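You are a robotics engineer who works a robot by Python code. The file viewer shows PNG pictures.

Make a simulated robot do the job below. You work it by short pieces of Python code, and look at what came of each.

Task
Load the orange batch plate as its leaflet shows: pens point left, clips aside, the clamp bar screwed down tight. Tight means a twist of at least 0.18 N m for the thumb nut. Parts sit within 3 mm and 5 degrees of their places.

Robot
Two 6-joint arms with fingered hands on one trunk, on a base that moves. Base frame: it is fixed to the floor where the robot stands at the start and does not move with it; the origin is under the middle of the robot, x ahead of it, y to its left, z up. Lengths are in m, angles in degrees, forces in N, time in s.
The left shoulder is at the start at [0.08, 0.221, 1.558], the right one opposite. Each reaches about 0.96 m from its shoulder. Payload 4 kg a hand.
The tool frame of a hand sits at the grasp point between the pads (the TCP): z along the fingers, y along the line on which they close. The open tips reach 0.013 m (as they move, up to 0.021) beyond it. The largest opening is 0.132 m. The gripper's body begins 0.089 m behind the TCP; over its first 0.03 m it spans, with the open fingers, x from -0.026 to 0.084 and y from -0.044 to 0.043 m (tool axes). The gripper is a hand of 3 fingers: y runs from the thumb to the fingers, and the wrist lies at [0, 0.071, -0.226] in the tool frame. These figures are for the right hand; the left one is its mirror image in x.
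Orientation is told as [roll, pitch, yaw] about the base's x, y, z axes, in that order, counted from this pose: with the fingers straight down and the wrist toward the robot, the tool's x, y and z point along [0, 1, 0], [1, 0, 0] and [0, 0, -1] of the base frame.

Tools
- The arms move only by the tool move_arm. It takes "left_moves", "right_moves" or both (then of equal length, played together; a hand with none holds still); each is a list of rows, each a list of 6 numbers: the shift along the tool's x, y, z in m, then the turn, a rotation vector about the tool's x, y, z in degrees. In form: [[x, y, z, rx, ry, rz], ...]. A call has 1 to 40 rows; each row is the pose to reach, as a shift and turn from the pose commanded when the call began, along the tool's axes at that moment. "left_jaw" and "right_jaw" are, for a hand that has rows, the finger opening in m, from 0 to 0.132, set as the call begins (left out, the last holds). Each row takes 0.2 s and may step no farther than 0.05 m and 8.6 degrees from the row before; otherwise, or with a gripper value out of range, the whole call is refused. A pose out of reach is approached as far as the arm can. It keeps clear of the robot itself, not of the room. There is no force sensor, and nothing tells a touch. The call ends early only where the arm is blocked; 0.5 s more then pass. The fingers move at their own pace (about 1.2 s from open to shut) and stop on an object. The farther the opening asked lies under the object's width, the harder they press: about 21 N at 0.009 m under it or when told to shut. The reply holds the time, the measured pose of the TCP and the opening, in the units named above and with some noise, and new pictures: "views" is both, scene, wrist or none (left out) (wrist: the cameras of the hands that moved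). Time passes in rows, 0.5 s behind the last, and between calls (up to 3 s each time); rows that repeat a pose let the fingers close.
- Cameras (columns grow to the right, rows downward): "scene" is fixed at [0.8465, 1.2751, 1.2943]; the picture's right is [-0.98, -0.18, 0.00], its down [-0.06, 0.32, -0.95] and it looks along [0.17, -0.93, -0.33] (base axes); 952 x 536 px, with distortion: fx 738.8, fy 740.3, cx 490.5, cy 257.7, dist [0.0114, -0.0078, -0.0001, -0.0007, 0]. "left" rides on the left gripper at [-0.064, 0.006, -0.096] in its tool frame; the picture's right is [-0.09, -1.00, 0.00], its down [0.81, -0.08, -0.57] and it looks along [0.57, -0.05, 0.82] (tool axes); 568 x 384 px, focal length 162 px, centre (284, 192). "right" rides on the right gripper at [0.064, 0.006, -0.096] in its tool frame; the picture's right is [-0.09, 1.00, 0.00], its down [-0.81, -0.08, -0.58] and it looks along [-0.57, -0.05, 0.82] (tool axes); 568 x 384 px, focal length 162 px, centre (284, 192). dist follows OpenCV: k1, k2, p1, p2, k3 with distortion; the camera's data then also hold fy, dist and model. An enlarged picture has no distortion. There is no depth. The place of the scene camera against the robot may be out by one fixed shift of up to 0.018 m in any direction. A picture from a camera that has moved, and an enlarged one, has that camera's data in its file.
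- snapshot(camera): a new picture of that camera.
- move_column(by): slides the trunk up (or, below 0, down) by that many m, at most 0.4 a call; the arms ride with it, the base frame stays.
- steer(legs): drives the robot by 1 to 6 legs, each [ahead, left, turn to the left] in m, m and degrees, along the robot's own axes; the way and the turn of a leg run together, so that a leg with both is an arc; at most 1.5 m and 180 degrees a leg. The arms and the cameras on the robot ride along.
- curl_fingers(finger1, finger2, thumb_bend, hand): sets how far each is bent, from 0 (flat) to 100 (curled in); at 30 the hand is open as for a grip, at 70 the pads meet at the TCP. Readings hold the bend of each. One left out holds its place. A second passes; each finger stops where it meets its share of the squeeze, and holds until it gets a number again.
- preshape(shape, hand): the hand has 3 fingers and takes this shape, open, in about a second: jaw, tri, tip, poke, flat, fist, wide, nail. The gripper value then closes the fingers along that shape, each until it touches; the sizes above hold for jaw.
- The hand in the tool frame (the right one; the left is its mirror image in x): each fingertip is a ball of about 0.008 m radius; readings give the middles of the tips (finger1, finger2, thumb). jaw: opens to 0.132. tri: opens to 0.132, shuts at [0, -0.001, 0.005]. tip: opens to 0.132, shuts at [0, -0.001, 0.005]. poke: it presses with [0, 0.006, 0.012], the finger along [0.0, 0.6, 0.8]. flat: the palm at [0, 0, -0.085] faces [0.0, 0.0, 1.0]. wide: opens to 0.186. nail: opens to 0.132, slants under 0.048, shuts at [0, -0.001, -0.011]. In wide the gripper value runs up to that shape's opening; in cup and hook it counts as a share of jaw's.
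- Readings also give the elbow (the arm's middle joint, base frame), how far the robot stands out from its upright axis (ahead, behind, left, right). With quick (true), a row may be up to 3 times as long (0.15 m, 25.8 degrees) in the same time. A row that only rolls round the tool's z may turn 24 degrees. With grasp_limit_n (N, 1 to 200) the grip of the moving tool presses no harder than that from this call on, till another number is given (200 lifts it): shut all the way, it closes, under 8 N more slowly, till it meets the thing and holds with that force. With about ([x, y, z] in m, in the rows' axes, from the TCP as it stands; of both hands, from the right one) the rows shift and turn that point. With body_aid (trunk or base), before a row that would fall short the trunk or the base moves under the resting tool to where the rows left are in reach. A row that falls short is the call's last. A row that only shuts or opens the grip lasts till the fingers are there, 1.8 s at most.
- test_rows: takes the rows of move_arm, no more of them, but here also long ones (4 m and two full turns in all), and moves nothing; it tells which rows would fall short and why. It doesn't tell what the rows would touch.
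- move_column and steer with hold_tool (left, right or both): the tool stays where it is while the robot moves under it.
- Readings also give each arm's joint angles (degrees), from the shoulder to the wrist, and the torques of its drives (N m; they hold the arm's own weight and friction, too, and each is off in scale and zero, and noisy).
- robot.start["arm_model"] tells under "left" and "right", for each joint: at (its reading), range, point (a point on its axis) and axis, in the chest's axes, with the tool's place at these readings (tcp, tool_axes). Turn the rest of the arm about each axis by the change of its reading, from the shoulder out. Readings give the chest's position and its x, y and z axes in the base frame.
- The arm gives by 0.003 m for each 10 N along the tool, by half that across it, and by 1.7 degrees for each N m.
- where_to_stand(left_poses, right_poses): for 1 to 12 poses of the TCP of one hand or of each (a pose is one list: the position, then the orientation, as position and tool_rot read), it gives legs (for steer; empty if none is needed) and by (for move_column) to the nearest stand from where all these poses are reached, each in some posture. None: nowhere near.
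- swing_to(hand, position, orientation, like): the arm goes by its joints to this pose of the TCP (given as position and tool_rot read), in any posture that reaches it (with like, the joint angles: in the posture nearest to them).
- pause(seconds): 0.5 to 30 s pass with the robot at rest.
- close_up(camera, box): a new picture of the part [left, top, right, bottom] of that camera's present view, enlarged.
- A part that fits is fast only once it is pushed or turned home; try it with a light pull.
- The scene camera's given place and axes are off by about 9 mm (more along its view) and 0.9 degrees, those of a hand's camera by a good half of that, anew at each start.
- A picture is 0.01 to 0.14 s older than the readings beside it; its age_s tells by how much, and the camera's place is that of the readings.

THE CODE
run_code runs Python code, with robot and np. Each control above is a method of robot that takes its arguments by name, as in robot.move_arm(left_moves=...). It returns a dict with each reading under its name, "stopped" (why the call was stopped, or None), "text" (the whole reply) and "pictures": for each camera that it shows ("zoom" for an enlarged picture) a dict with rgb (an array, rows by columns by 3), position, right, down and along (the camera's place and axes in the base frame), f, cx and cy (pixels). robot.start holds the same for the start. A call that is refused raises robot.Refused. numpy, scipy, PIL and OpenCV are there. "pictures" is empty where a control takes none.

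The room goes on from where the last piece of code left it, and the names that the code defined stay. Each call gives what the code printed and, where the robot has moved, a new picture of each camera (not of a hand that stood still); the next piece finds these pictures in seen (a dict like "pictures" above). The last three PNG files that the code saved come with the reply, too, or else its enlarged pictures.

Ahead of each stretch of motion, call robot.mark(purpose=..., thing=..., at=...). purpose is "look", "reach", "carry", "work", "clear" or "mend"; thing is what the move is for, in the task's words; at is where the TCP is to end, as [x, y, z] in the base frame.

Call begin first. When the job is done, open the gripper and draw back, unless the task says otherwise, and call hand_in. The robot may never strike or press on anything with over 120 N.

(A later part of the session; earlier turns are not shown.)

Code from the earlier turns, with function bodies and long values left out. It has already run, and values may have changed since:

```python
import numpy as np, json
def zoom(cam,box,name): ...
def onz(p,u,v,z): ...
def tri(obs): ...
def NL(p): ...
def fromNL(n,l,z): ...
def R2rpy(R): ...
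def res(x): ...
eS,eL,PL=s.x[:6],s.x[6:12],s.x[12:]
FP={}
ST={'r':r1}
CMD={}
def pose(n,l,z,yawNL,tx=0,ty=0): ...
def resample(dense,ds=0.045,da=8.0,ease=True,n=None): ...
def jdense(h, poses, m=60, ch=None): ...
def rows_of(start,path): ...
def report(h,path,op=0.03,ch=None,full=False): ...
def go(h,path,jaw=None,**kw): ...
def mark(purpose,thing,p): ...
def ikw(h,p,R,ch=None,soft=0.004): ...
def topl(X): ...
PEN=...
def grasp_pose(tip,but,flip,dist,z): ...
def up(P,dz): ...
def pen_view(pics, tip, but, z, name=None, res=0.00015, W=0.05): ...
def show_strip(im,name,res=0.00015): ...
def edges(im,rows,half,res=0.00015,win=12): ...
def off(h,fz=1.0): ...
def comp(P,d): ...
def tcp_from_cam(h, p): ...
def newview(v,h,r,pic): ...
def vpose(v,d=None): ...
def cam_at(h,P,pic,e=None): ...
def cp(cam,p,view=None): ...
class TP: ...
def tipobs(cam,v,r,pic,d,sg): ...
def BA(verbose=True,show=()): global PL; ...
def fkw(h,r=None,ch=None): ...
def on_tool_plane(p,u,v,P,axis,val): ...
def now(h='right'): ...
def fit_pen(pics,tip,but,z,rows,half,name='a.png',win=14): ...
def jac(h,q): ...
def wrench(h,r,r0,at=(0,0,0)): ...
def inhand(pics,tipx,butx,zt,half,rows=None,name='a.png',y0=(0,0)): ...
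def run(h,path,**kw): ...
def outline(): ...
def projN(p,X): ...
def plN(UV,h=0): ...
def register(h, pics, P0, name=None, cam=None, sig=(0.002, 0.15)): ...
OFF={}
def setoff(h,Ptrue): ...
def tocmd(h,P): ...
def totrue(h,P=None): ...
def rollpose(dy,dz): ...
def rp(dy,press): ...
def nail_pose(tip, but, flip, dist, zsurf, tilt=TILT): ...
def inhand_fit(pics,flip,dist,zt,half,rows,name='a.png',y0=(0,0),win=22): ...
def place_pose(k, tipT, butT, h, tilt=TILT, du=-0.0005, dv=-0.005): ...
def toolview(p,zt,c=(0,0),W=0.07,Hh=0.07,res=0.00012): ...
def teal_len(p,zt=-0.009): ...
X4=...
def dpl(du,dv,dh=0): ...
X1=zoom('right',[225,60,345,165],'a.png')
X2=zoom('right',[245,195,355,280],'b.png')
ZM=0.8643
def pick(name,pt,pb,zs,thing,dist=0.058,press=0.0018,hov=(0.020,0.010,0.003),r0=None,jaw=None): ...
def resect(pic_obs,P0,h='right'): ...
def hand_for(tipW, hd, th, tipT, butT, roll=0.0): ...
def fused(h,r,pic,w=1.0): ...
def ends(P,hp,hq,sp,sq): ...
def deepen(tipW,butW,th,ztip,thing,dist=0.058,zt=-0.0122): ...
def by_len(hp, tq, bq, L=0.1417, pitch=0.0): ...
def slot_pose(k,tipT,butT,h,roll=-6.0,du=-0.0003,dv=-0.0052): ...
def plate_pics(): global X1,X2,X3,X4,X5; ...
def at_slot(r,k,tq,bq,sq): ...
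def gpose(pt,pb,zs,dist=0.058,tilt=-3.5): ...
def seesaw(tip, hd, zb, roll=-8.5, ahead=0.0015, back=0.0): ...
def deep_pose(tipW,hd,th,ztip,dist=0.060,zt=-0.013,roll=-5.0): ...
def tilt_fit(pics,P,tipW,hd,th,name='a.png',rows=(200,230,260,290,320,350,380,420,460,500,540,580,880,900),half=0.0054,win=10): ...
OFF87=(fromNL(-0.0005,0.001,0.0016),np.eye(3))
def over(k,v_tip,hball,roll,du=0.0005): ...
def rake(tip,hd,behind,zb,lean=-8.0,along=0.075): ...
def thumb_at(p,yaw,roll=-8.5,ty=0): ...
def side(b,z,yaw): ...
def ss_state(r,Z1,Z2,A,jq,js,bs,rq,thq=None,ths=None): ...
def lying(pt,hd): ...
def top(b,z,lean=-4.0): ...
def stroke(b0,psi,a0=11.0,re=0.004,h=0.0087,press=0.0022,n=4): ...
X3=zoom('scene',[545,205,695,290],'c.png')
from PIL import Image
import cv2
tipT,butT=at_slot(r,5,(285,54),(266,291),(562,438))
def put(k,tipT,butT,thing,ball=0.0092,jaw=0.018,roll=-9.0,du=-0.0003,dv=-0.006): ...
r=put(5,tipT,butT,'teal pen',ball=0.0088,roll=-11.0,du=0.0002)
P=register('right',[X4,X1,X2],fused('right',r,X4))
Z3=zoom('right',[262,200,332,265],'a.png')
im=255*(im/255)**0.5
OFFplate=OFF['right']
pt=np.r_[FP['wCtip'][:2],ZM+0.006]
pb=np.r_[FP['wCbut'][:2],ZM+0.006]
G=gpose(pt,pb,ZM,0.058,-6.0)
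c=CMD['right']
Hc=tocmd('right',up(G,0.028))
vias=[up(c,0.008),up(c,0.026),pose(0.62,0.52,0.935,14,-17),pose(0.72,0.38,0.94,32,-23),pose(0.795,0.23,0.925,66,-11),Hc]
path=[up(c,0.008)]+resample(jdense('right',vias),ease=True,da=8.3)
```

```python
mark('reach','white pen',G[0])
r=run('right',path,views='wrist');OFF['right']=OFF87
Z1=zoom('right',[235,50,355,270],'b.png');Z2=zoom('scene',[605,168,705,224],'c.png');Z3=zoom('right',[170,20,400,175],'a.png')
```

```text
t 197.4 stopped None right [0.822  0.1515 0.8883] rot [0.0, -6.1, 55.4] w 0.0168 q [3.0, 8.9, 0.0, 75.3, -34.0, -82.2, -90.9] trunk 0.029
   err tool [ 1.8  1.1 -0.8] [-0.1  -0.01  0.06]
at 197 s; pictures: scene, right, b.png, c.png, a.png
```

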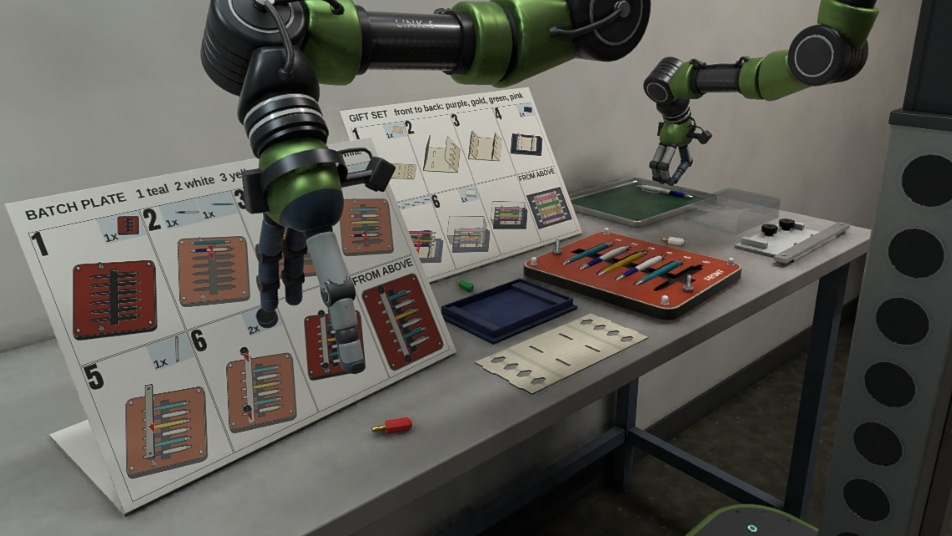

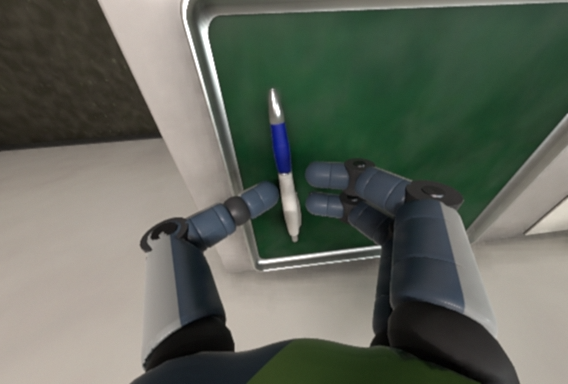

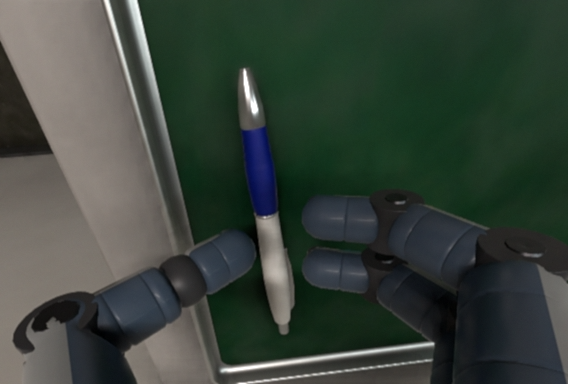

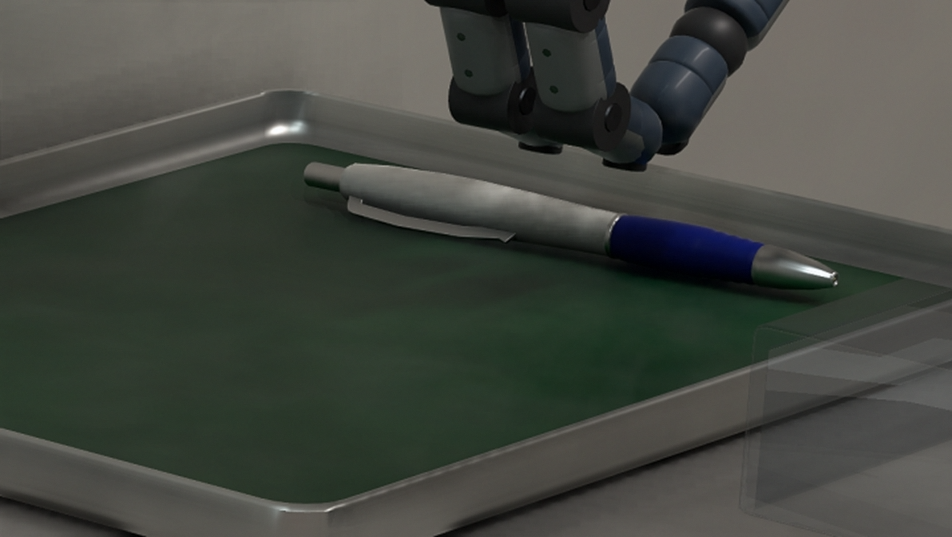

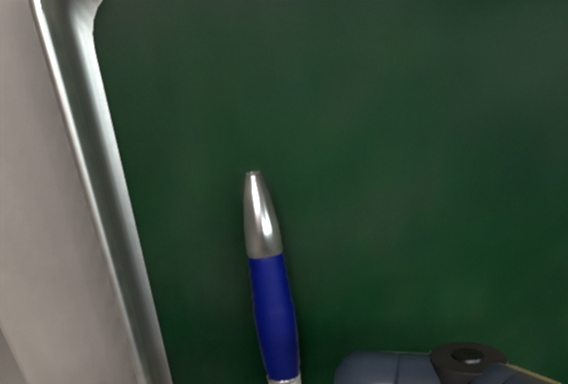

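```python
Z4=zoom('right',[170,0,400,100],'b.png')
P=fused('right',r,Z1);print(NL(P[0]),NL(totrue('right')[0]))
z1=cam_at('right',P,Z1);z3=cam_at('right',P,Z3)
EN=ends(P,Z1,[(245,70),(284,331),(253,128),(267,215)],Z2,[(836,279),(307,175),(757,264),(615,236)])
pt=onz(z1,245,70,ZM+0.0062);b=onz(z1,284,331,ZM+0.0062);pb=pt+(b-pt)/np.linalg.norm(b-pt)*0.142
pt,pb,bk=fit_pen([z1],pt,pb,ZM+0.0062,[230,260,290,320,350,380,410,480,510,540,570],0.0056,'a.png',win=9);print(NL(pt),NL(pb))
for q in [(38,20),(75,160),(125,320)]: print('rim crest',NL(onz(z3,*q,0.876)))
for q in [(97,60),(125,180),(165,350)]: print('mat edge',NL(onz(z3,*q,ZM)))
```

```text
[0.8225 0.1519 0.8886] [0.8234 0.1515 0.8889]
world [0.7654 0.1445 0.8708] above mat 6.5 tool [57.3 -7.3 17.2] miss 0.8
world [0.9068 0.1549 0.8712] above mat 6.9 tool [-84.4  -1.7  17.4] miss 0.3
world [0.785  0.1459 0.8707] above mat 6.4 tool [37.6 -6.6 17.3] miss 0.3
world [0.8227 0.1488 0.871 ] above mat 6.7 tool [-0.1 -4.9 17.2] miss 0.9
len 0.14178444787791747
[[230.0, -0.1, 10.3], [260.0, 0.1, 11.1], [290.0, -0.1, 11.9], [320.0, -0.1, 12.6], [350.0, 0.0, 12.7], [380.0, 0.1, 12.6], [410.0, 0.0, 12.1], [480.0, 0.0, 11.0], [510.0, 0.0, 11.3], [540.0, -0.1, 11.7], [570.0, -0.1, 12.0]]
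[0.7659 0.1445 0.8705] [0.9074 0.1549 0.8705]
rim crest [0.738  0.1061 0.876 ]
rim crest [0.7603 0.1052 0.876 ]
rim crest [0.7971 0.1058 0.876 ]
mat edge [0.7425 0.1126 0.8643]
mat edge [0.7652 0.1123 0.8643]
mat edge [0.8119 0.1118 0.8643]
at 197 s; pictures: b.png, a.png
```

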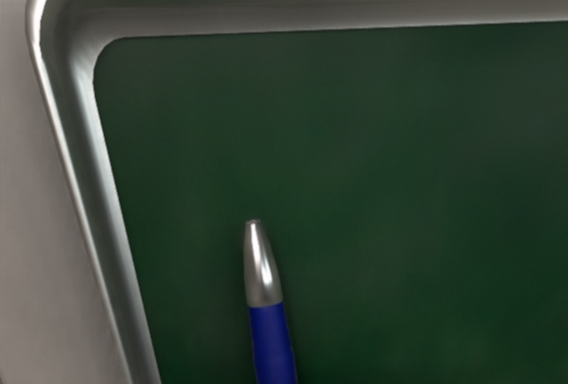

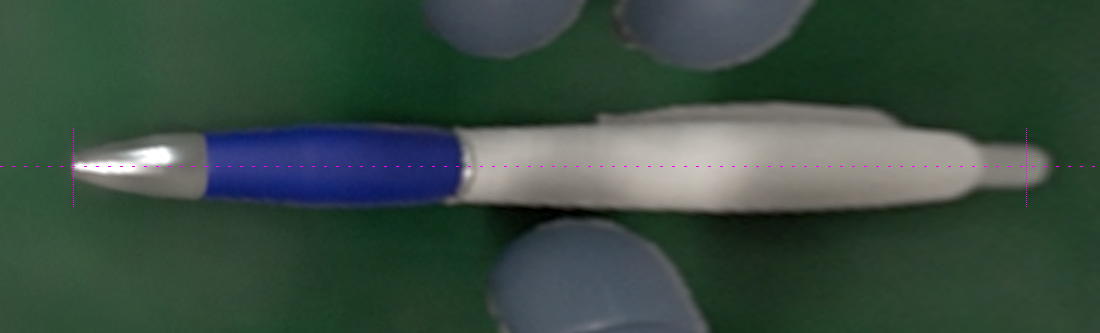

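```python
PEN['whiteC']=(pt,pb);setoff('right',(np.r_[P[0][:2],CMD['right'][0][2]+0.0015],P[1]))
G=gpose(pt,pb,ZM,0.058,-5.0);Gc=tocmd('right',G);mark('reach','white pen',G[0]);r0=r
r=run('right',[up(Gc,z) for z in (0.017,0.007,0.002,-0.0022)],views='wrist');print(r['right_fingertips'],'F',wrench('right',r,r0)[0])
Z1=zoom('right',[235,50,355,270],'b.png');Z2=zoom('scene',[605,168,705,224],'c.png')
tT,bT,bk=inhand_fit([Z1],False,0.057,-0.0105,0.0058,[230,260,290,320,740,780,820,860],'a.png',win=10);print(tT,bT)
```

```text
t 198.8 stopped None right [0.8245 0.1493 0.8618] rot [-0.1, -4.8, 57.7] w 0.0175 q [2.7, 10.2, 0.0, 68.5, -35.9, -76.7, -89.0] trunk 0.029
   err tool [ 0.5  0.1 -4.6] [ 0.13 -0.1   0.05]
[[0.0119, 0.0172, -0.0103], [-0.012, 0.0168, -0.0105], [0.0, -0.0163, -0.0138]] F [  2.8  -1.2 -11.2]
[[230.0, -0.1, 10.2], [260.0, 0.0, 11.3], [290.0, -0.0, 12.1], [320.0, 0.0, 12.4], [740.0, -0.1, 12.9], [780.0, -0.1, 12.6], [820.0, -0.1, 12.0], [860.0, 0.1, 11.8]]
[ 0.0569  0.0004 -0.0105] [-0.0849  0.     -0.0105]
at 199 s; pictures: scene, right, b.png, c.png, a.png
```

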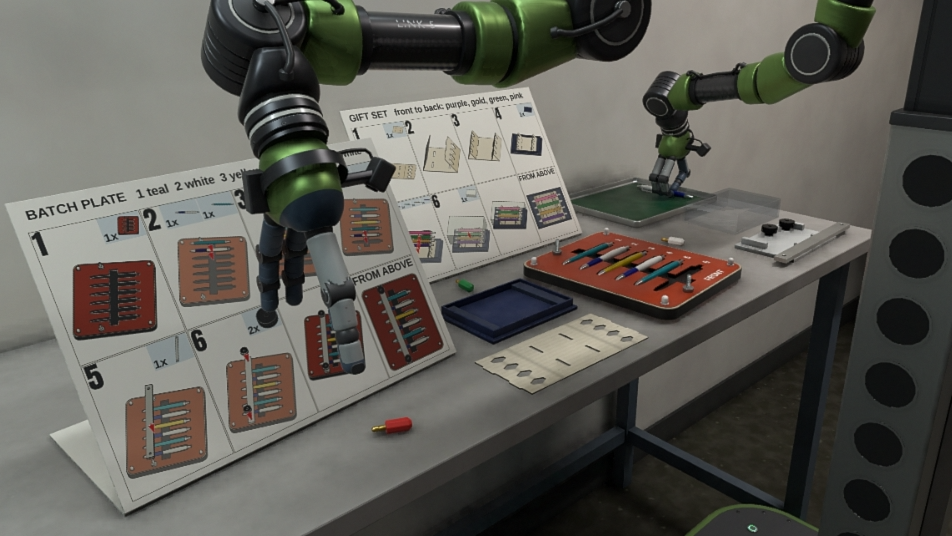

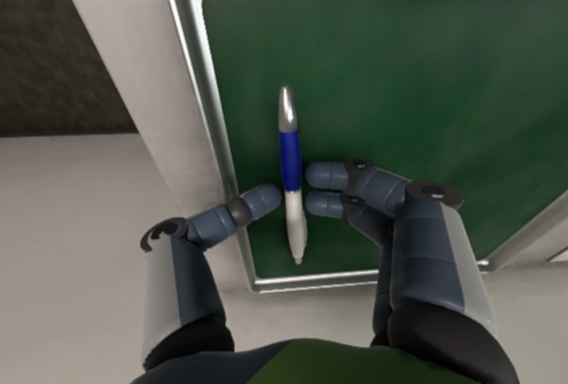

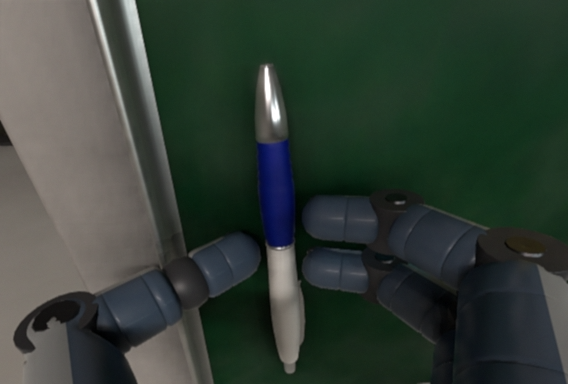

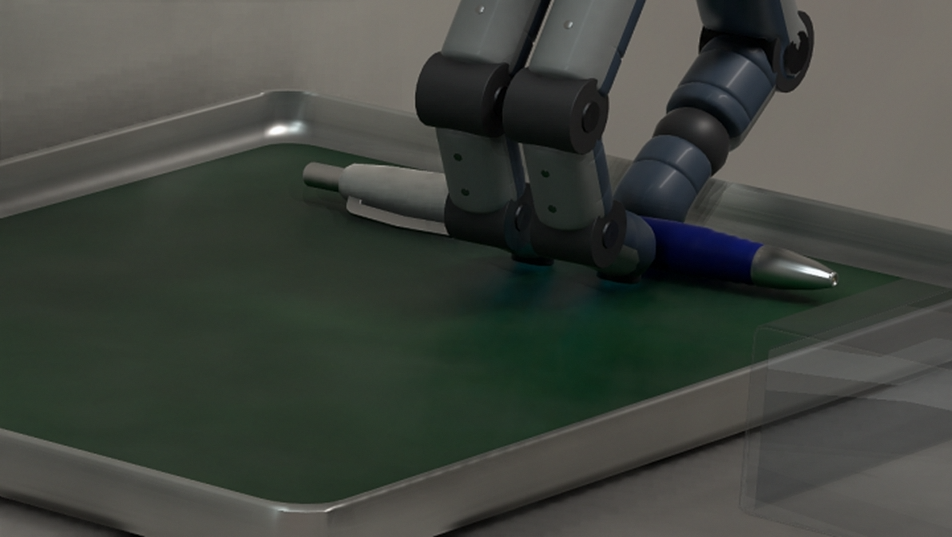

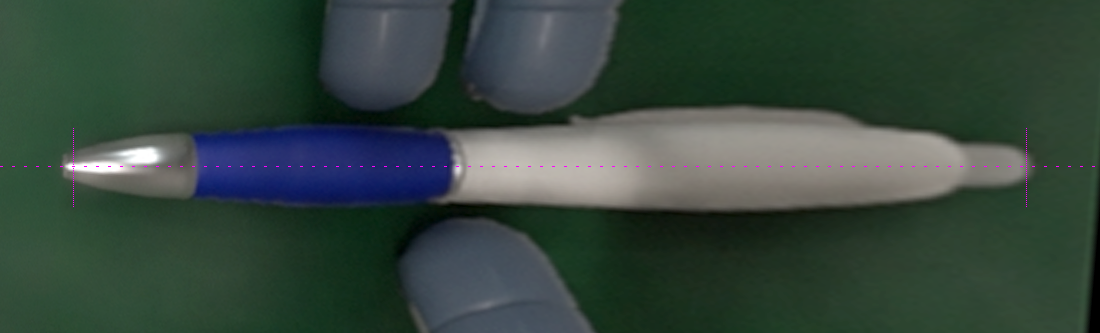

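```python
r=go('right',[up(CMD['right'],0.0008)],jaw=0.0,grasp_limit_n=4.5,views='wrist');print(r['right_fingertips'],'F',wrench('right',r,r0)[0])
Z1=zoom('right',[235,50,355,270],'b.png');Z2=zoom('scene',[605,168,705,224],'c.png')
tT,bT,bk=inhand_fit([Z1],False,0.058,-0.0105,0.0058,[230,260,290,320,740,780,820,860],'a.png',win=10);print(tT,bT)
P=fused('right',r,Z1);print(NL(P[0]),NL(totrue('right')[0]))
```

```text
t 199.8 stopped None right [0.8241 0.1495 0.8611] rot [-0.2, -4.8, 57.6] w 0.0094 q [2.7, 10.1, 0.0, 68.7, -35.8, -76.6, -89.1] trunk 0.029
   err tool [ 0.8  0.2 -3.1] [ 0.13 -0.2   0.15]
[[0.0121, 0.0116, -0.0111], [-0.0117, 0.0104, -0.0111], [-0.0006, -0.0133, -0.0145]] F [-1.2 -2.1 -8.1]
[[230.0, -0.5, 10.5], [260.0, -0.6, 11.2], [290.0, -0.5, 12.0], [320.0, -0.5, 12.3], [740.0, -0.3, 12.7], [780.0, -0.4, 12.4], [820.0, -0.3, 11.8], [860.0, 0.5, 12.8]]
[ 0.0579 -0.0024 -0.0105] [-0.0839 -0.0006 -0.0105]
[0.8242 0.1503 0.8604] [0.8235 0.1511 0.8595]
at 200 s; pictures: scene, right, b.png, c.png, a.png
```

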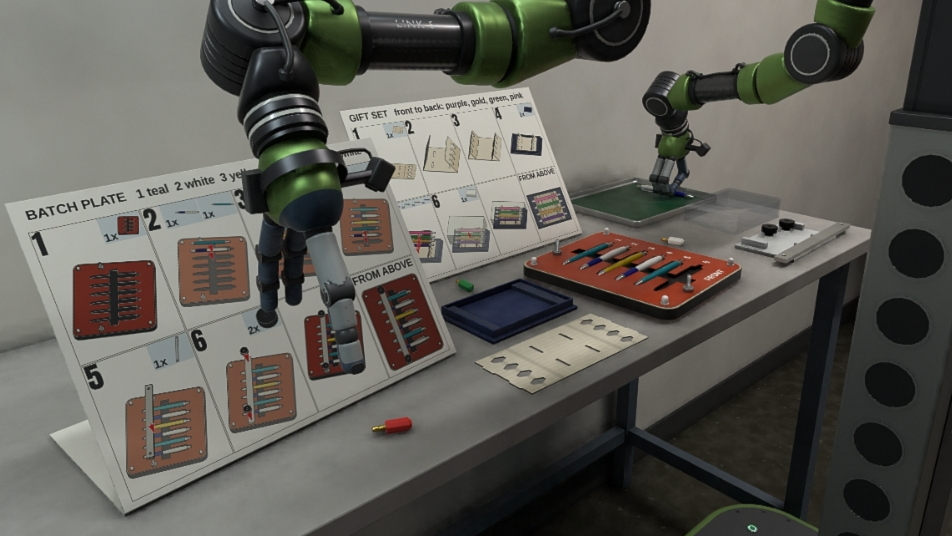

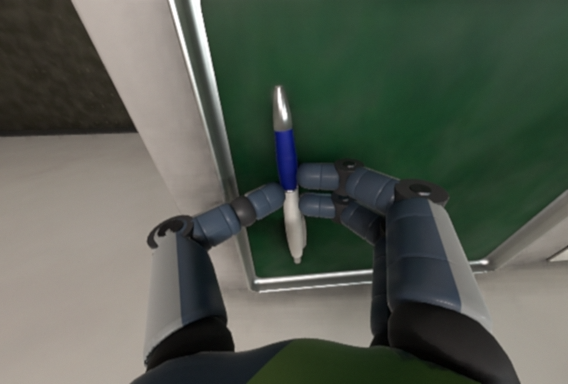

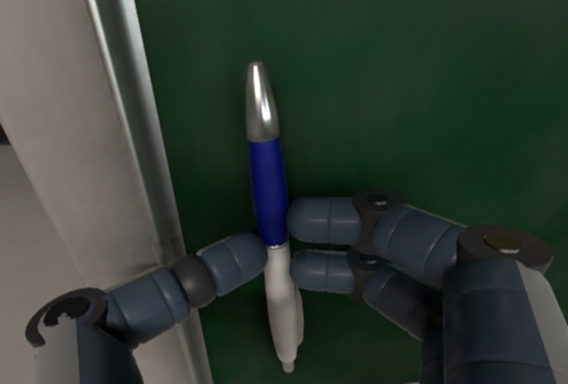

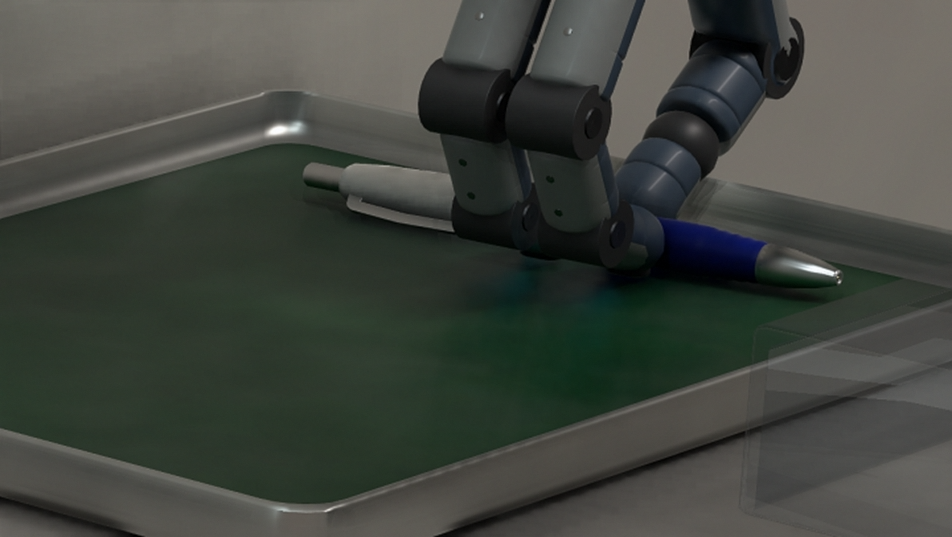

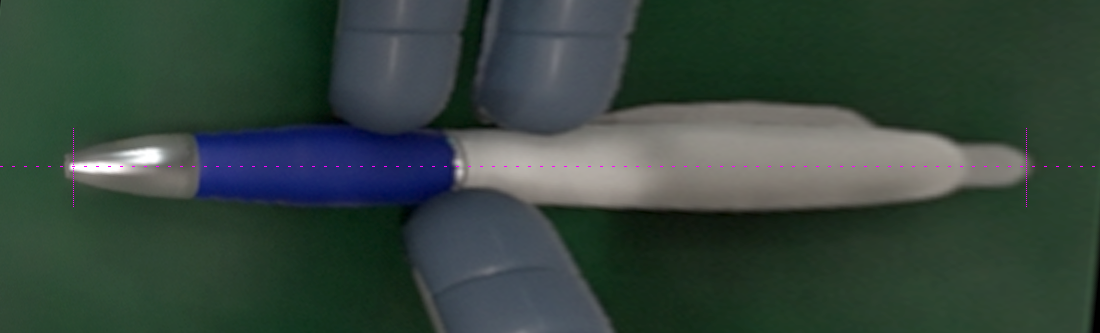

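```python
tipT=np.array([0.0588,-0.0026,-0.0103]);butT=np.array([-0.0832,-0.0006,-0.0103])
tW=P[0]+P[1]@tipT;bW=P[0]+P[1]@butT;print(NL(tW),NL(bW))
d=NL(tW-bW);hd=np.degrees(np.arctan2(d[1],d[0]));print(hd)
n0,l0=NL(tW)[:2]
steps=[(2,0,-3,13.4),(12,0,-6.5,20.5),(30,0,-8,23.7),(48,0,-8,24.0),(60,0,-7.8,23.0),(64.0,0,-7.4,21.2)]
pp=[hand_for(fromNL(n0-s/1e3,l0+l/1e3,ZM+h/1e3),hd,th,tipT,butT,roll=-5.0) for s,l,th,h in steps]
mark('carry','white pen',pp[-1][0]);r0=r
r=run('right',[tocmd('right',p_) for p_ in pp],views='wrist');print(r['right_fingertips'])
Z1=zoom('right',[235,50,355,270],'b.png');Z2=zoom('scene',[625,168,725,224],'c.png')
tT,bT,bk=inhand_fit([Z1],False,0.0585,-0.010,0.0058,[230,260,290,320,820,860],'a.png',win=10);print(tT,bT)
```

```text
[0.7658 0.1426 0.8703] [0.9073 0.1549 0.8708]
-175.06073712721812
t 201.5 stopped None right [0.7596 0.1487 0.8678] rot [7.5, -4.7, 57.1] w 0.0085 q [2.6, 4.2, 0.0, 76.9, -36.0, -84.8, -94.8] trunk 0.029
   err tool [ 0.4 -0.  -1.4] [ 0.09  0.02 -0.04]
[[0.0121, 0.0116, -0.0111], [-0.0117, 0.0104, -0.0111], [0.0002, -0.0131, -0.0141]]
[[230.0, -0.8, 10.9], [260.0, -0.8, 11.2], [290.0, -0.7, 11.9], [320.0, -0.7, 12.4], [820.0, -0.0, 12.4], [860.0, 0.0, 11.6]]
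[ 0.0584 -0.0026 -0.01  ] [-0.0834 -0.0007 -0.01  ]
at 201 s; pictures: scene, right, b.png, c.png, a.png
```

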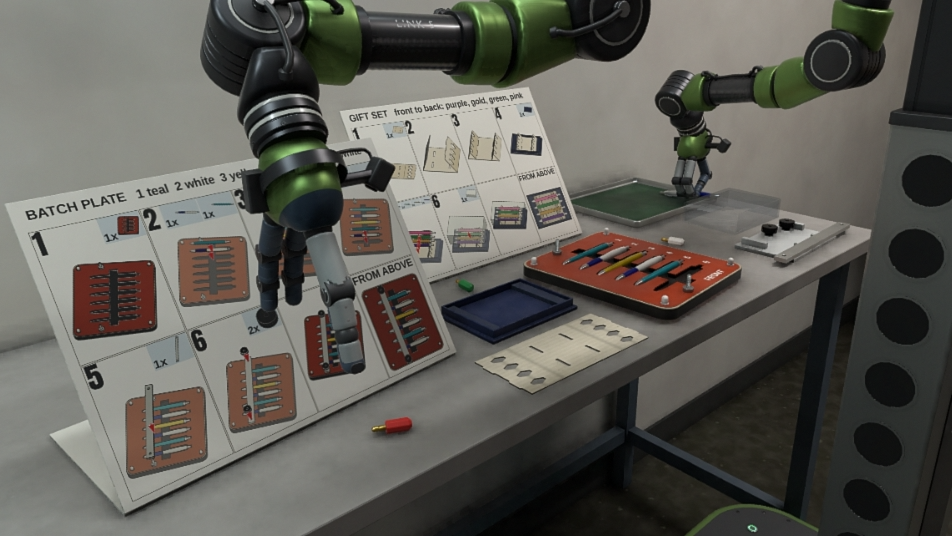

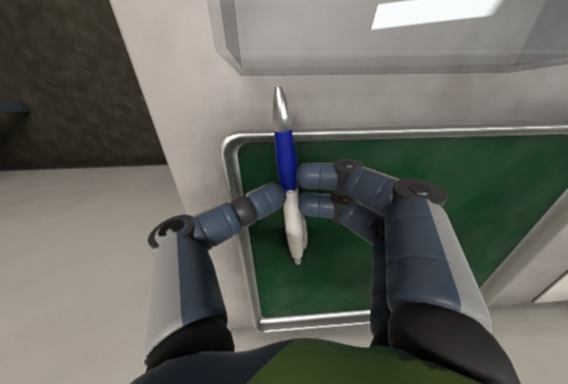

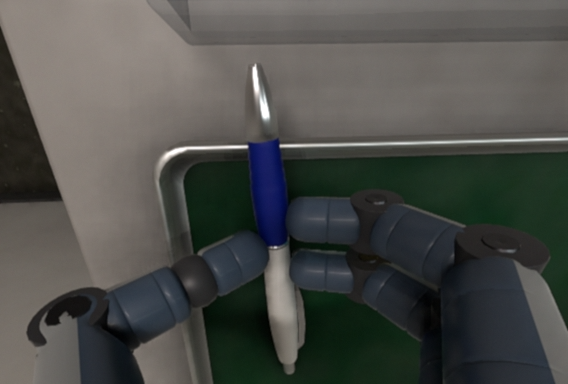

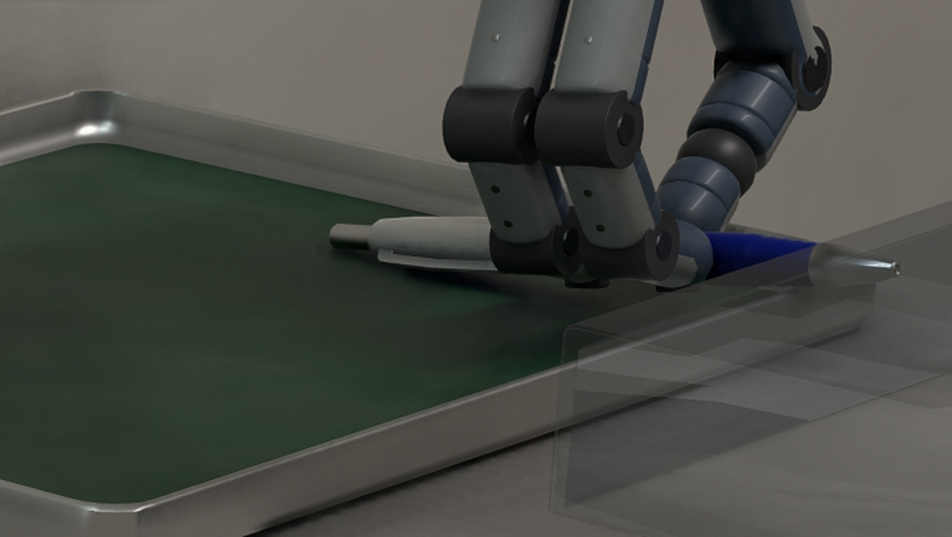

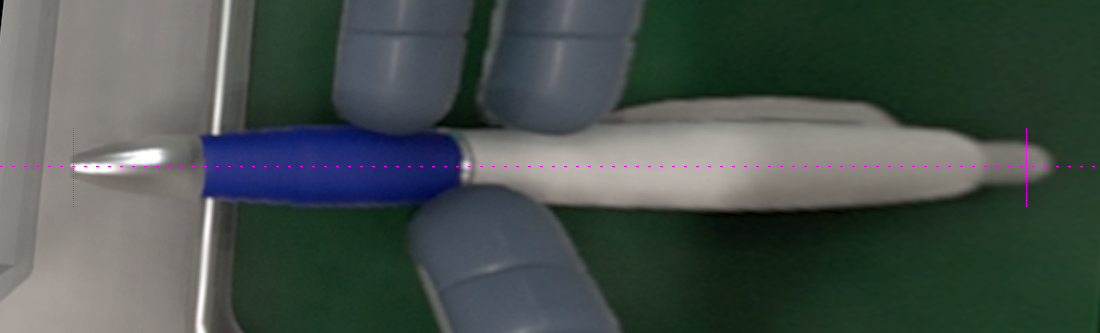

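```python
P=fused('right',r,Z1);print(NL(P[0]),NL(totrue('right')[0]))
EN=ends(P,Z1,[(255,66),(290,370),(264,141)],Z2,[(897,269),(333,237),(815,262)])
```

```text
[0.7597 0.1496 0.8681] [0.7584 0.1502 0.8679]
world [0.703  0.1421 0.8849] above mat 20.6 tool [58.8 -2.5 -9.5] miss 0.1
world [0.8433 0.1552 0.8676] above mat 3.3 tool [-83.1   0.4 -10.4] miss 0.2
world [0.7222 0.144  0.8831] above mat 18.8 tool [ 39.4  -1.9 -10.1] miss 0.4
len 0.1419357372501722
at 201 s; pictures: none, as the robot has not moved
```

```python
c=CMD['right'];D=(c[0]+c[1]@np.array([0.0,-0.0003,0.0023]),c[1])
mark('reach','white pen',D[0]+OFF['right'][0]);r0=r
r=run('right',[c,D],jaw=0.0185,grasp_limit_n=200)
r=go('right',[D],jaw=0.0,grasp_limit_n=4.5,views='wrist');print(r['right_fingertips'])
Z1=zoom('right',[235,50,355,270],'b.png');Z2=zoom('scene',[625,168,725,224],'c.png')
tT,bT,bk=inhand_fit([Z1],False,0.058,-0.0126,0.0058,[230,260,290,320,820,860],'a.png',win=10);print(tT,bT)
```

```text
t 202.9 stopped None right [0.7592 0.1484 0.8657] rot [7.8, -4.7, 57.0] w 0.0182 q [2.7, 4.2, 0.0, 76.4, -36.0, -84.5, -94.6] trunk 0.029
   err tool [ 0.5 -0.1 -1.6] [0.08 0.31 0.06]
t 204.1 stopped None right [0.7591 0.1483 0.8652] rot [7.8, -4.7, 57.0] w 0.0066 q [2.7, 4.2, 0.0, 76.3, -36.0, -84.4, -94.6] trunk 0.029
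   err tool [ 0.6 -0.3 -1.1] [0.08 0.31 0.06]
[[0.0119, 0.0117, -0.0102], [-0.0123, 0.0105, -0.0097], [0.0003, -0.0122, -0.0121]]
[[230.0, -0.2, 9.7], [260.0, -0.3, 11.3], [290.0, -0.3, 11.8], [320.0, -0.3, 12.7], [820.0, -0.1, 12.9], [860.0, 0.2, 12.9]]
[ 0.0579 -0.0018 -0.0126] [-0.0839  0.0001 -0.0126]
at 204 s; pictures: scene, right, b.png, c.png, a.png
```

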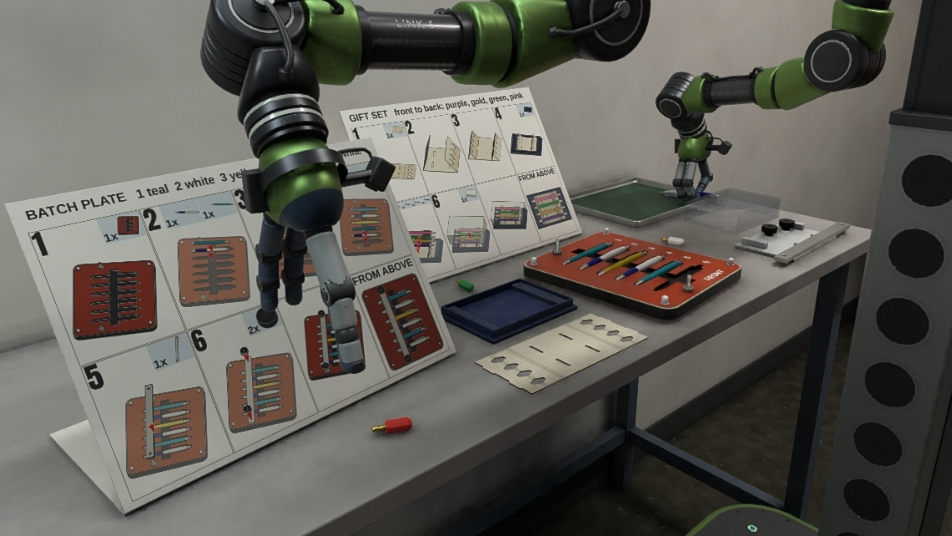

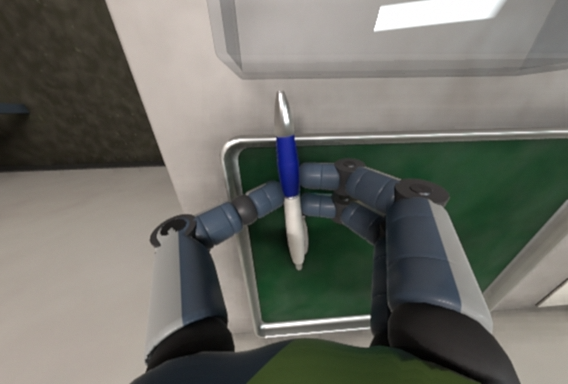

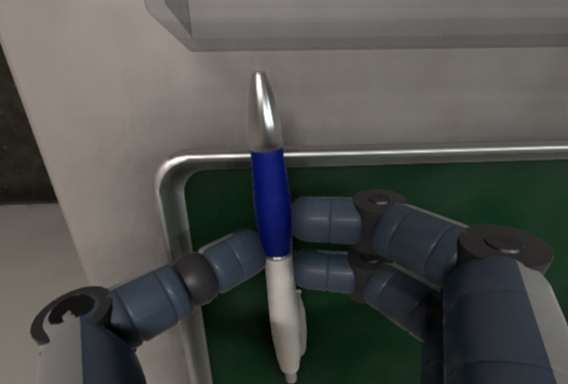

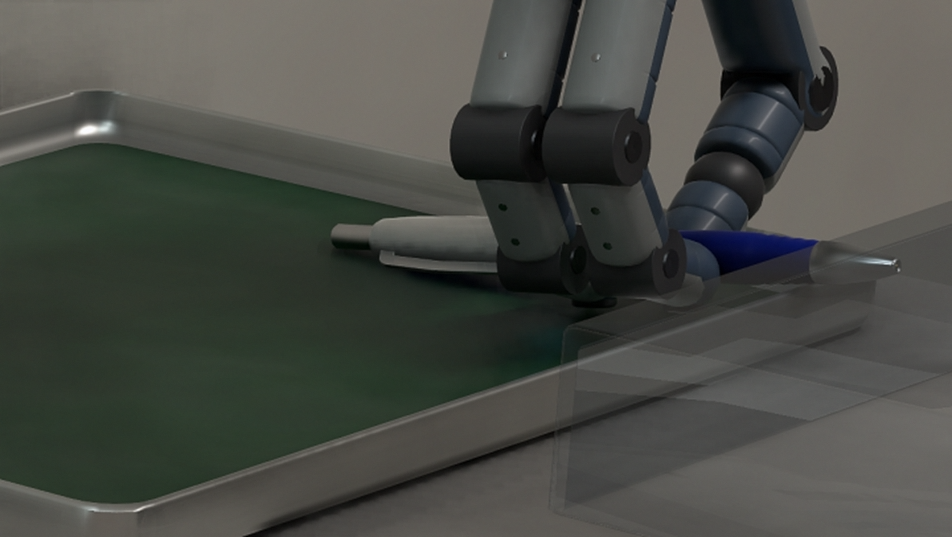

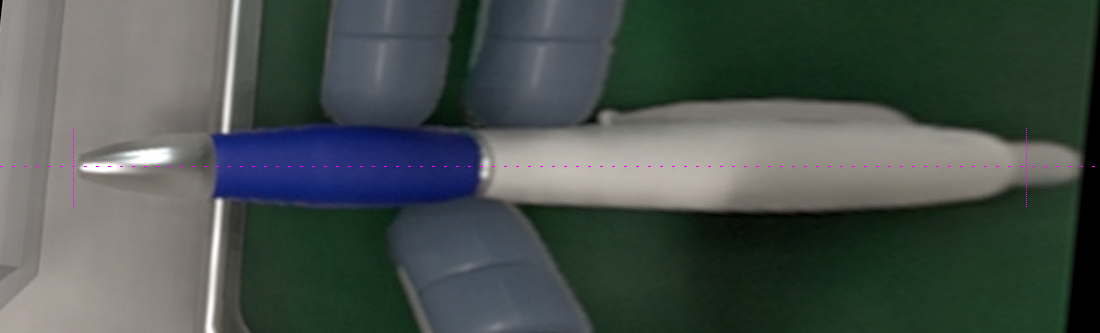

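```python
P=fused('right',r,Z1);print(NL(P[0]),NL(totrue('right')[0]))
EN=ends(P,Z1,[(259,73),(292,379),(268,151)],Z2,[(899,266),(334,237),(816,260)])
```

```text
[0.7586 0.1489 0.8649] [0.7581 0.1501 0.8656]
world [0.7033 0.142  0.8856] above mat 21.3 tool [ 57.9  -1.8 -13.3] miss 1.0
world [0.8436 0.1548 0.868 ] above mat 3.7 tool [-84.1   1.  -14.4] miss 0.9
world [0.7229 0.1439 0.8836] above mat 19.3 tool [ 38.1  -1.2 -13.9] miss 1.0
len 0.142018188991574
at 204 s; pictures: none, as the robot has not moved
```

```python
tipT,butT=np.array([0.0579,-0.0018,-0.0133]),np.array([-0.0841,0.0005,-0.0142])
c=CMD['right'];OFF['right']=OFFplate
S=slot_pose(6,tipT,butT,0.022,roll=-7.0);Sc=tocmd('right',S);print(NL(S[0]))
c1=(c[0]+fromNL(0.002,0,0.008),c[1]);c2=(c[0]+fromNL(0.004,0.002,0.03),c[1])
vias=[c1,c2,pose(0.755,0.24,0.922,66,-14,3),pose(0.69,0.385,0.935,34,-25),pose(0.585,0.535,0.925,14,-17),Sc]
path=[c1]+resample(jdense('right',vias),ds=0.049,da=8.4);report('right',path,full=True)
for p in path: print(NL(p[0]+p[1]@tipT).round(3),NL(p[0]+p[1]@butT).round(3))
print(robot.test_rows(right_moves=rows_of(c,path))['text'])
```

```text
[0.4992 0.617  0.8913]
[0.761 0.149 0.872] [ 7. -5. 94.] [  3.   4.   0.  77. -36. -85. -95.]
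[0.763 0.152 0.895] [ 8. -5. 93.] [  2.   4.   0.  82. -36. -89. -97.]
[0.755 0.175 0.912] [ 7. -7. 86.] [  1.   3.   0.  86. -33. -96. -91.]
[0.752 0.198 0.916] [ 6. -9. 78.] [  -1.    2.    0.   88.  -29. -101.  -83.]
[0.752 0.221 0.919] [  5. -12.  71.] [  -2.    1.    0.   90.  -25. -104.  -74.]
[0.756 0.247 0.923] [  2. -15.  64.] [  -5.   -0.    0.   92.  -21. -106.  -64.]
[0.752 0.278 0.928] [  0. -18.  58.] [  -8.   -3.    0.   96.  -17. -107.  -52.]
[0.737 0.313 0.931] [ -1. -21.  51.] [ -14.   -6.    0.  100.  -12. -108.  -39.]
[0.714 0.347 0.934] [ -1. -24.  43.] [ -20.   -9.    0.  103.   -7. -109.  -24.]
[0.691 0.384 0.935] [ -0. -25.  34.] [ -28.  -11.    0.  105.   -2. -109.   -7.]
[0.671 0.426 0.934] [  1. -25.  27.] [ -36.  -10.    0.  104.    4. -109.    9.]
[0.648 0.468 0.932] [  1. -23.  21.] [ -44.   -7.    0.  101.    8. -109.   24.]
[0.618 0.505 0.929] [  1. -20.  17.] [ -52.   -5.    0.   98.   12. -109.   36.]
[0.583 0.536 0.925] [ -0. -17.  14.] [ -58.   -2.    0.   94.   17. -109.   47.]
[0.548 0.567 0.915] [ -0. -13.  10.] [ -63.    2.    0.   89.   22. -107.   56.]
[0.517 0.599 0.901] [ 0. -9.  6.] [ -67.    5.    0.   82.   27. -102.   63.]
[0.501 0.616 0.893] [ 0. -7.  4.] [-69.   7.   0.  78.  30. -99.  66.]
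right 17 rows, joint margin 6.1 {'wall': 0.128, 'leaf2': 0.125, 'leaf1': 0.317, 'box': 0.022, 'nuts': 0.081, 'studs': 0.014}
[0.706 0.142 0.893] [0.847 0.154 0.875]
[0.707 0.145 0.916] [0.848 0.157 0.898]
[0.699 0.175 0.932] [0.84  0.168 0.915]
[0.696 0.205 0.935] [0.836 0.18  0.921]
[0.697 0.235 0.936] [0.832 0.192 0.926]
[0.702 0.267 0.938] [0.831 0.208 0.934]
[0.7   0.305 0.94 ] [0.821 0.23  0.941]
[0.688 0.345 0.942] [0.798 0.255 0.946]
[0.67  0.386 0.944] [0.767 0.282 0.948]
[0.652 0.427 0.946] [0.734 0.311 0.948]
[0.638 0.475 0.947] [0.705 0.349 0.946]
[0.62  0.519 0.945] [0.674 0.388 0.944]
[0.595 0.558 0.941] [0.639 0.423 0.941]
[0.564 0.591 0.937] [0.6   0.454 0.939]
[0.534 0.623 0.927] [0.561 0.484 0.929]
[0.507 0.657 0.914] [0.523 0.516 0.914]
[0.494 0.673 0.906] [0.505 0.531 0.907]
every row is in reach
right fingertips at the last pose, as now bent (base frame): [[0.784, 0.203, 0.904], [0.77, 0.183, 0.904], [0.757, 0.206, 0.903]]
at 204 s; pictures: scene
```

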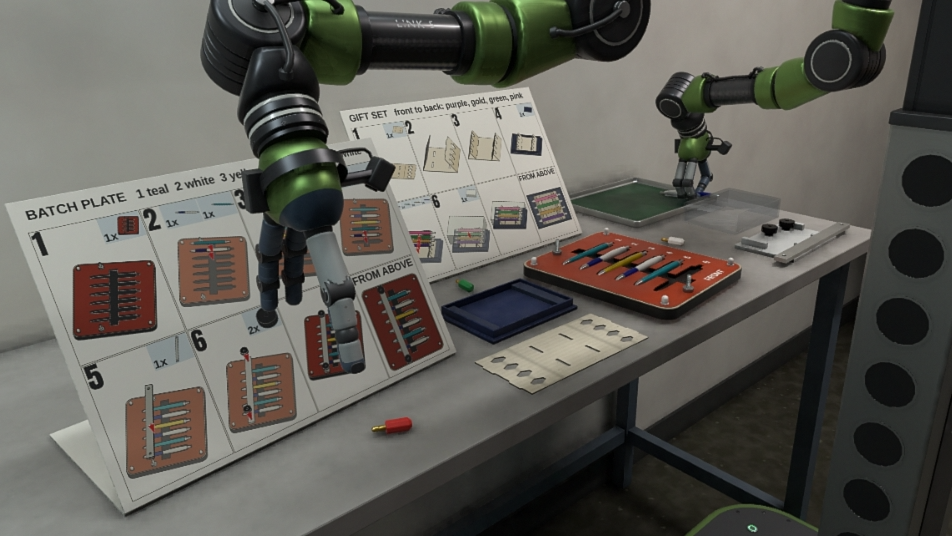

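```python
mark('carry','white pen',S[0]-[0,0,0.01])
r=run('right',path,views='wrist');print(r['right_fingertips']);plate_pics()
```

```text
t 208.3 stopped None right [0.4976 0.6125 0.8937] rot [0.4, -7.5, -32.8] w 0.0064 q [-69.2, 6.6, 0.0, 79.2, 29.8, -98.9, 66.3] trunk 0.029
   err tool [-2.9 -3.3 -1.1] [-0.27 -0.03 -0.12]
[[0.0118, 0.0109, -0.0108], [-0.0119, 0.0112, -0.0114], [-0.0006, -0.0135, -0.0123]]
at 208 s; pictures: scene, right, a.png, b.png, c.png
```

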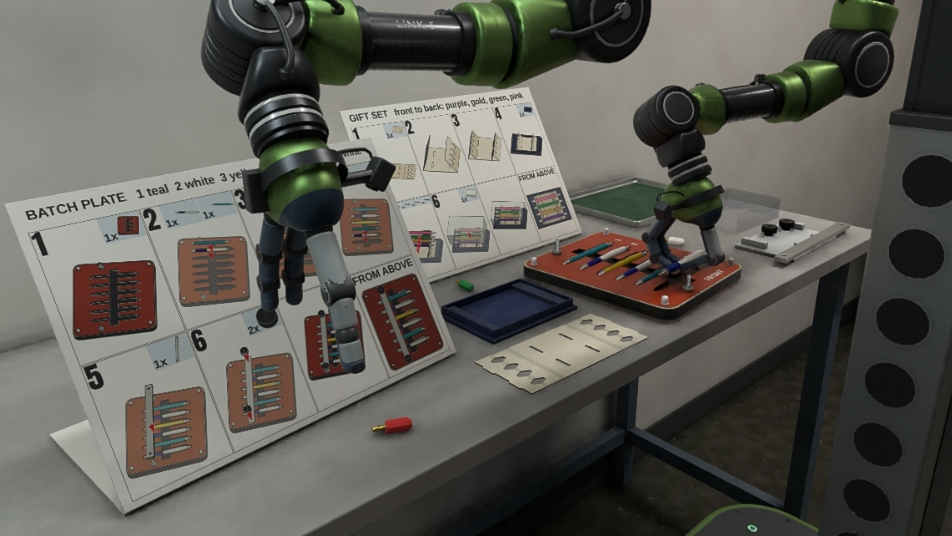

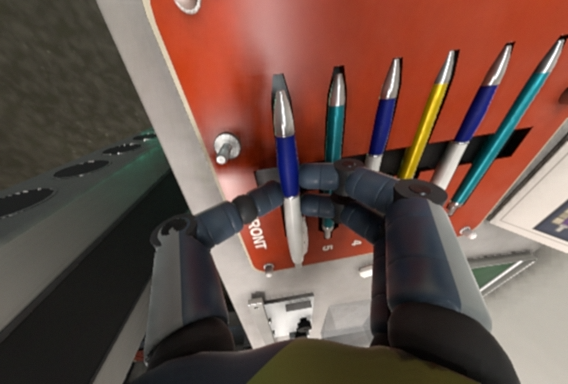

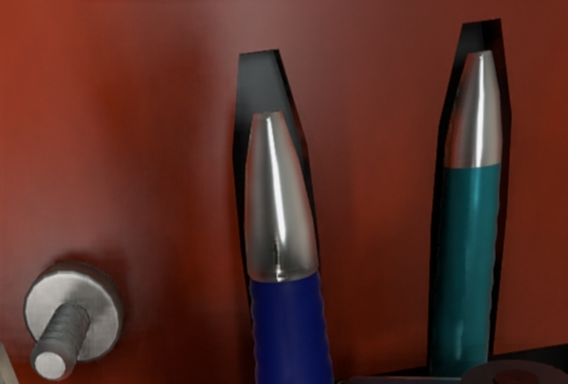

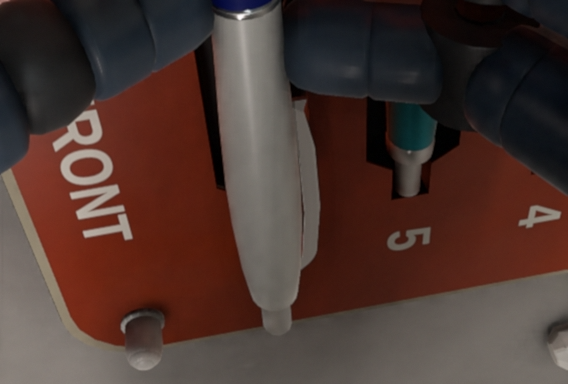

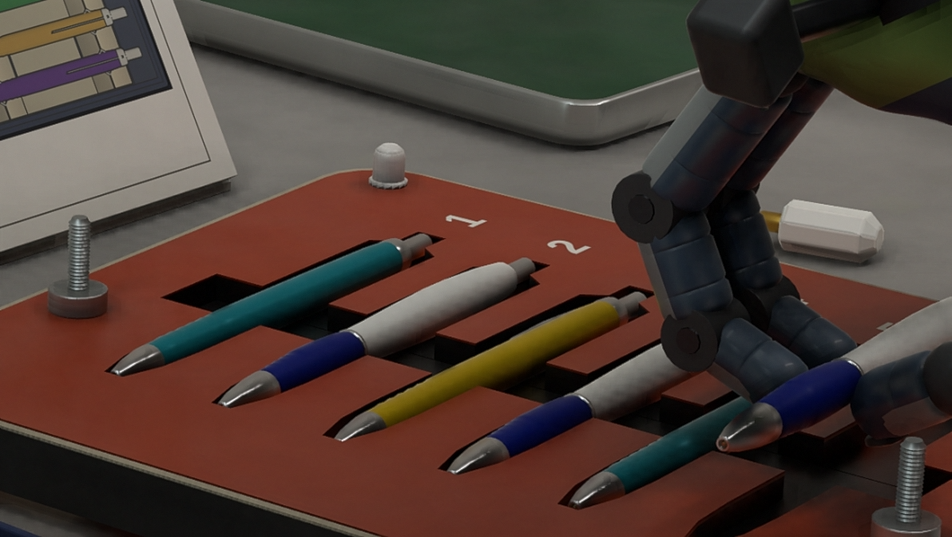

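```python
X6=zoom('scene',[625,230,735,292],'c.png')
tipT,butT=at_slot(r,6,(267,115),(277,321),(722,444))
```

```text
register: n 161 inl 150 med 0.098 d mm [-1.3  -0.58  0.81] deg [-0.47 -0.05 -0.24]
off [-0.0033 -0.0026  0.0001]
tip tool [ 57.5  -1.8 -13.6] miss 0.2
but tool [-84.5   0.1 -13.6]
tip [-2.3 61.7 23.7] but [ -3.  -80.3  23.8] balls [np.float64(22.6), np.float64(23.2), np.float64(20.8)]
at 208 s; pictures: c.png
```

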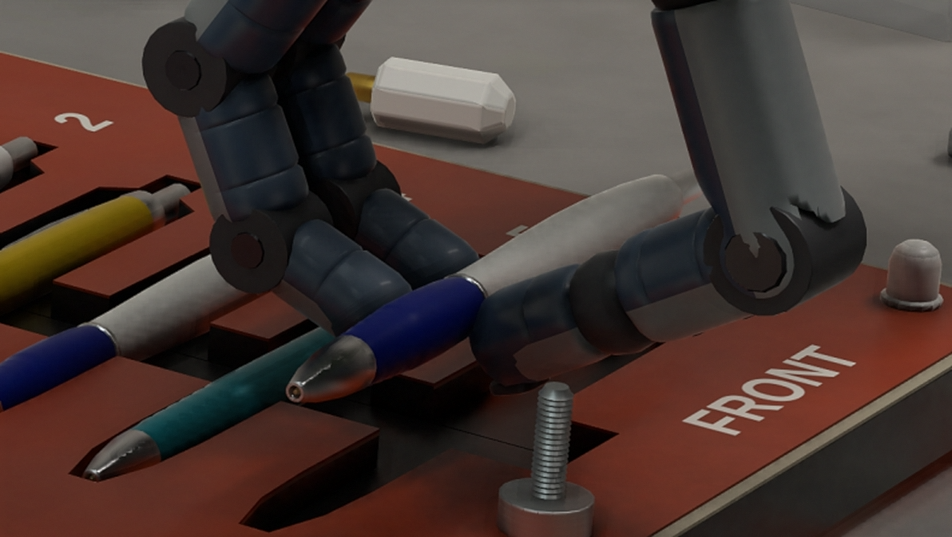

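```python
tf=np.array([[0.012,0.011,-0.011],[-0.012,0.011,-0.011]])
S=slot_pose(6,tipT,butT,0.0,roll=-8.0,dv=-0.0062);h6=0.009-min(topl(S[0]+S[1]@t)[2] for t in tf);print(h6)
S=slot_pose(6,tipT,butT,h6+0.002,roll=-8.0,dv=-0.0066);Sc=tocmd('right',S);r0=r
r=run('right',[up(Sc,0.004),Sc],views='wrist');print(r['right_fingertips'],wrench('right',r,r0)[0]);plate_pics()
```

```text
0.009933283799086303
t 209.1 stopped None right [0.5001 0.6186 0.8821] rot [0.7, -7.6, -32.8] w 0.0067 q [-69.1, 7.7, 0.0, 75.9, 29.6, -96.8, 65.0] trunk 0.029
   err tool [ 0.3 -2.6 -1.2] [0.01 0.2  0.16]
[[0.0118, 0.0109, -0.0108], [-0.0119, 0.0112, -0.0114], [0.0003, -0.0114, -0.0118]] [-0.9 -0.3 -5.7]
at 209 s; pictures: scene, right, a.png, b.png, c.png
```

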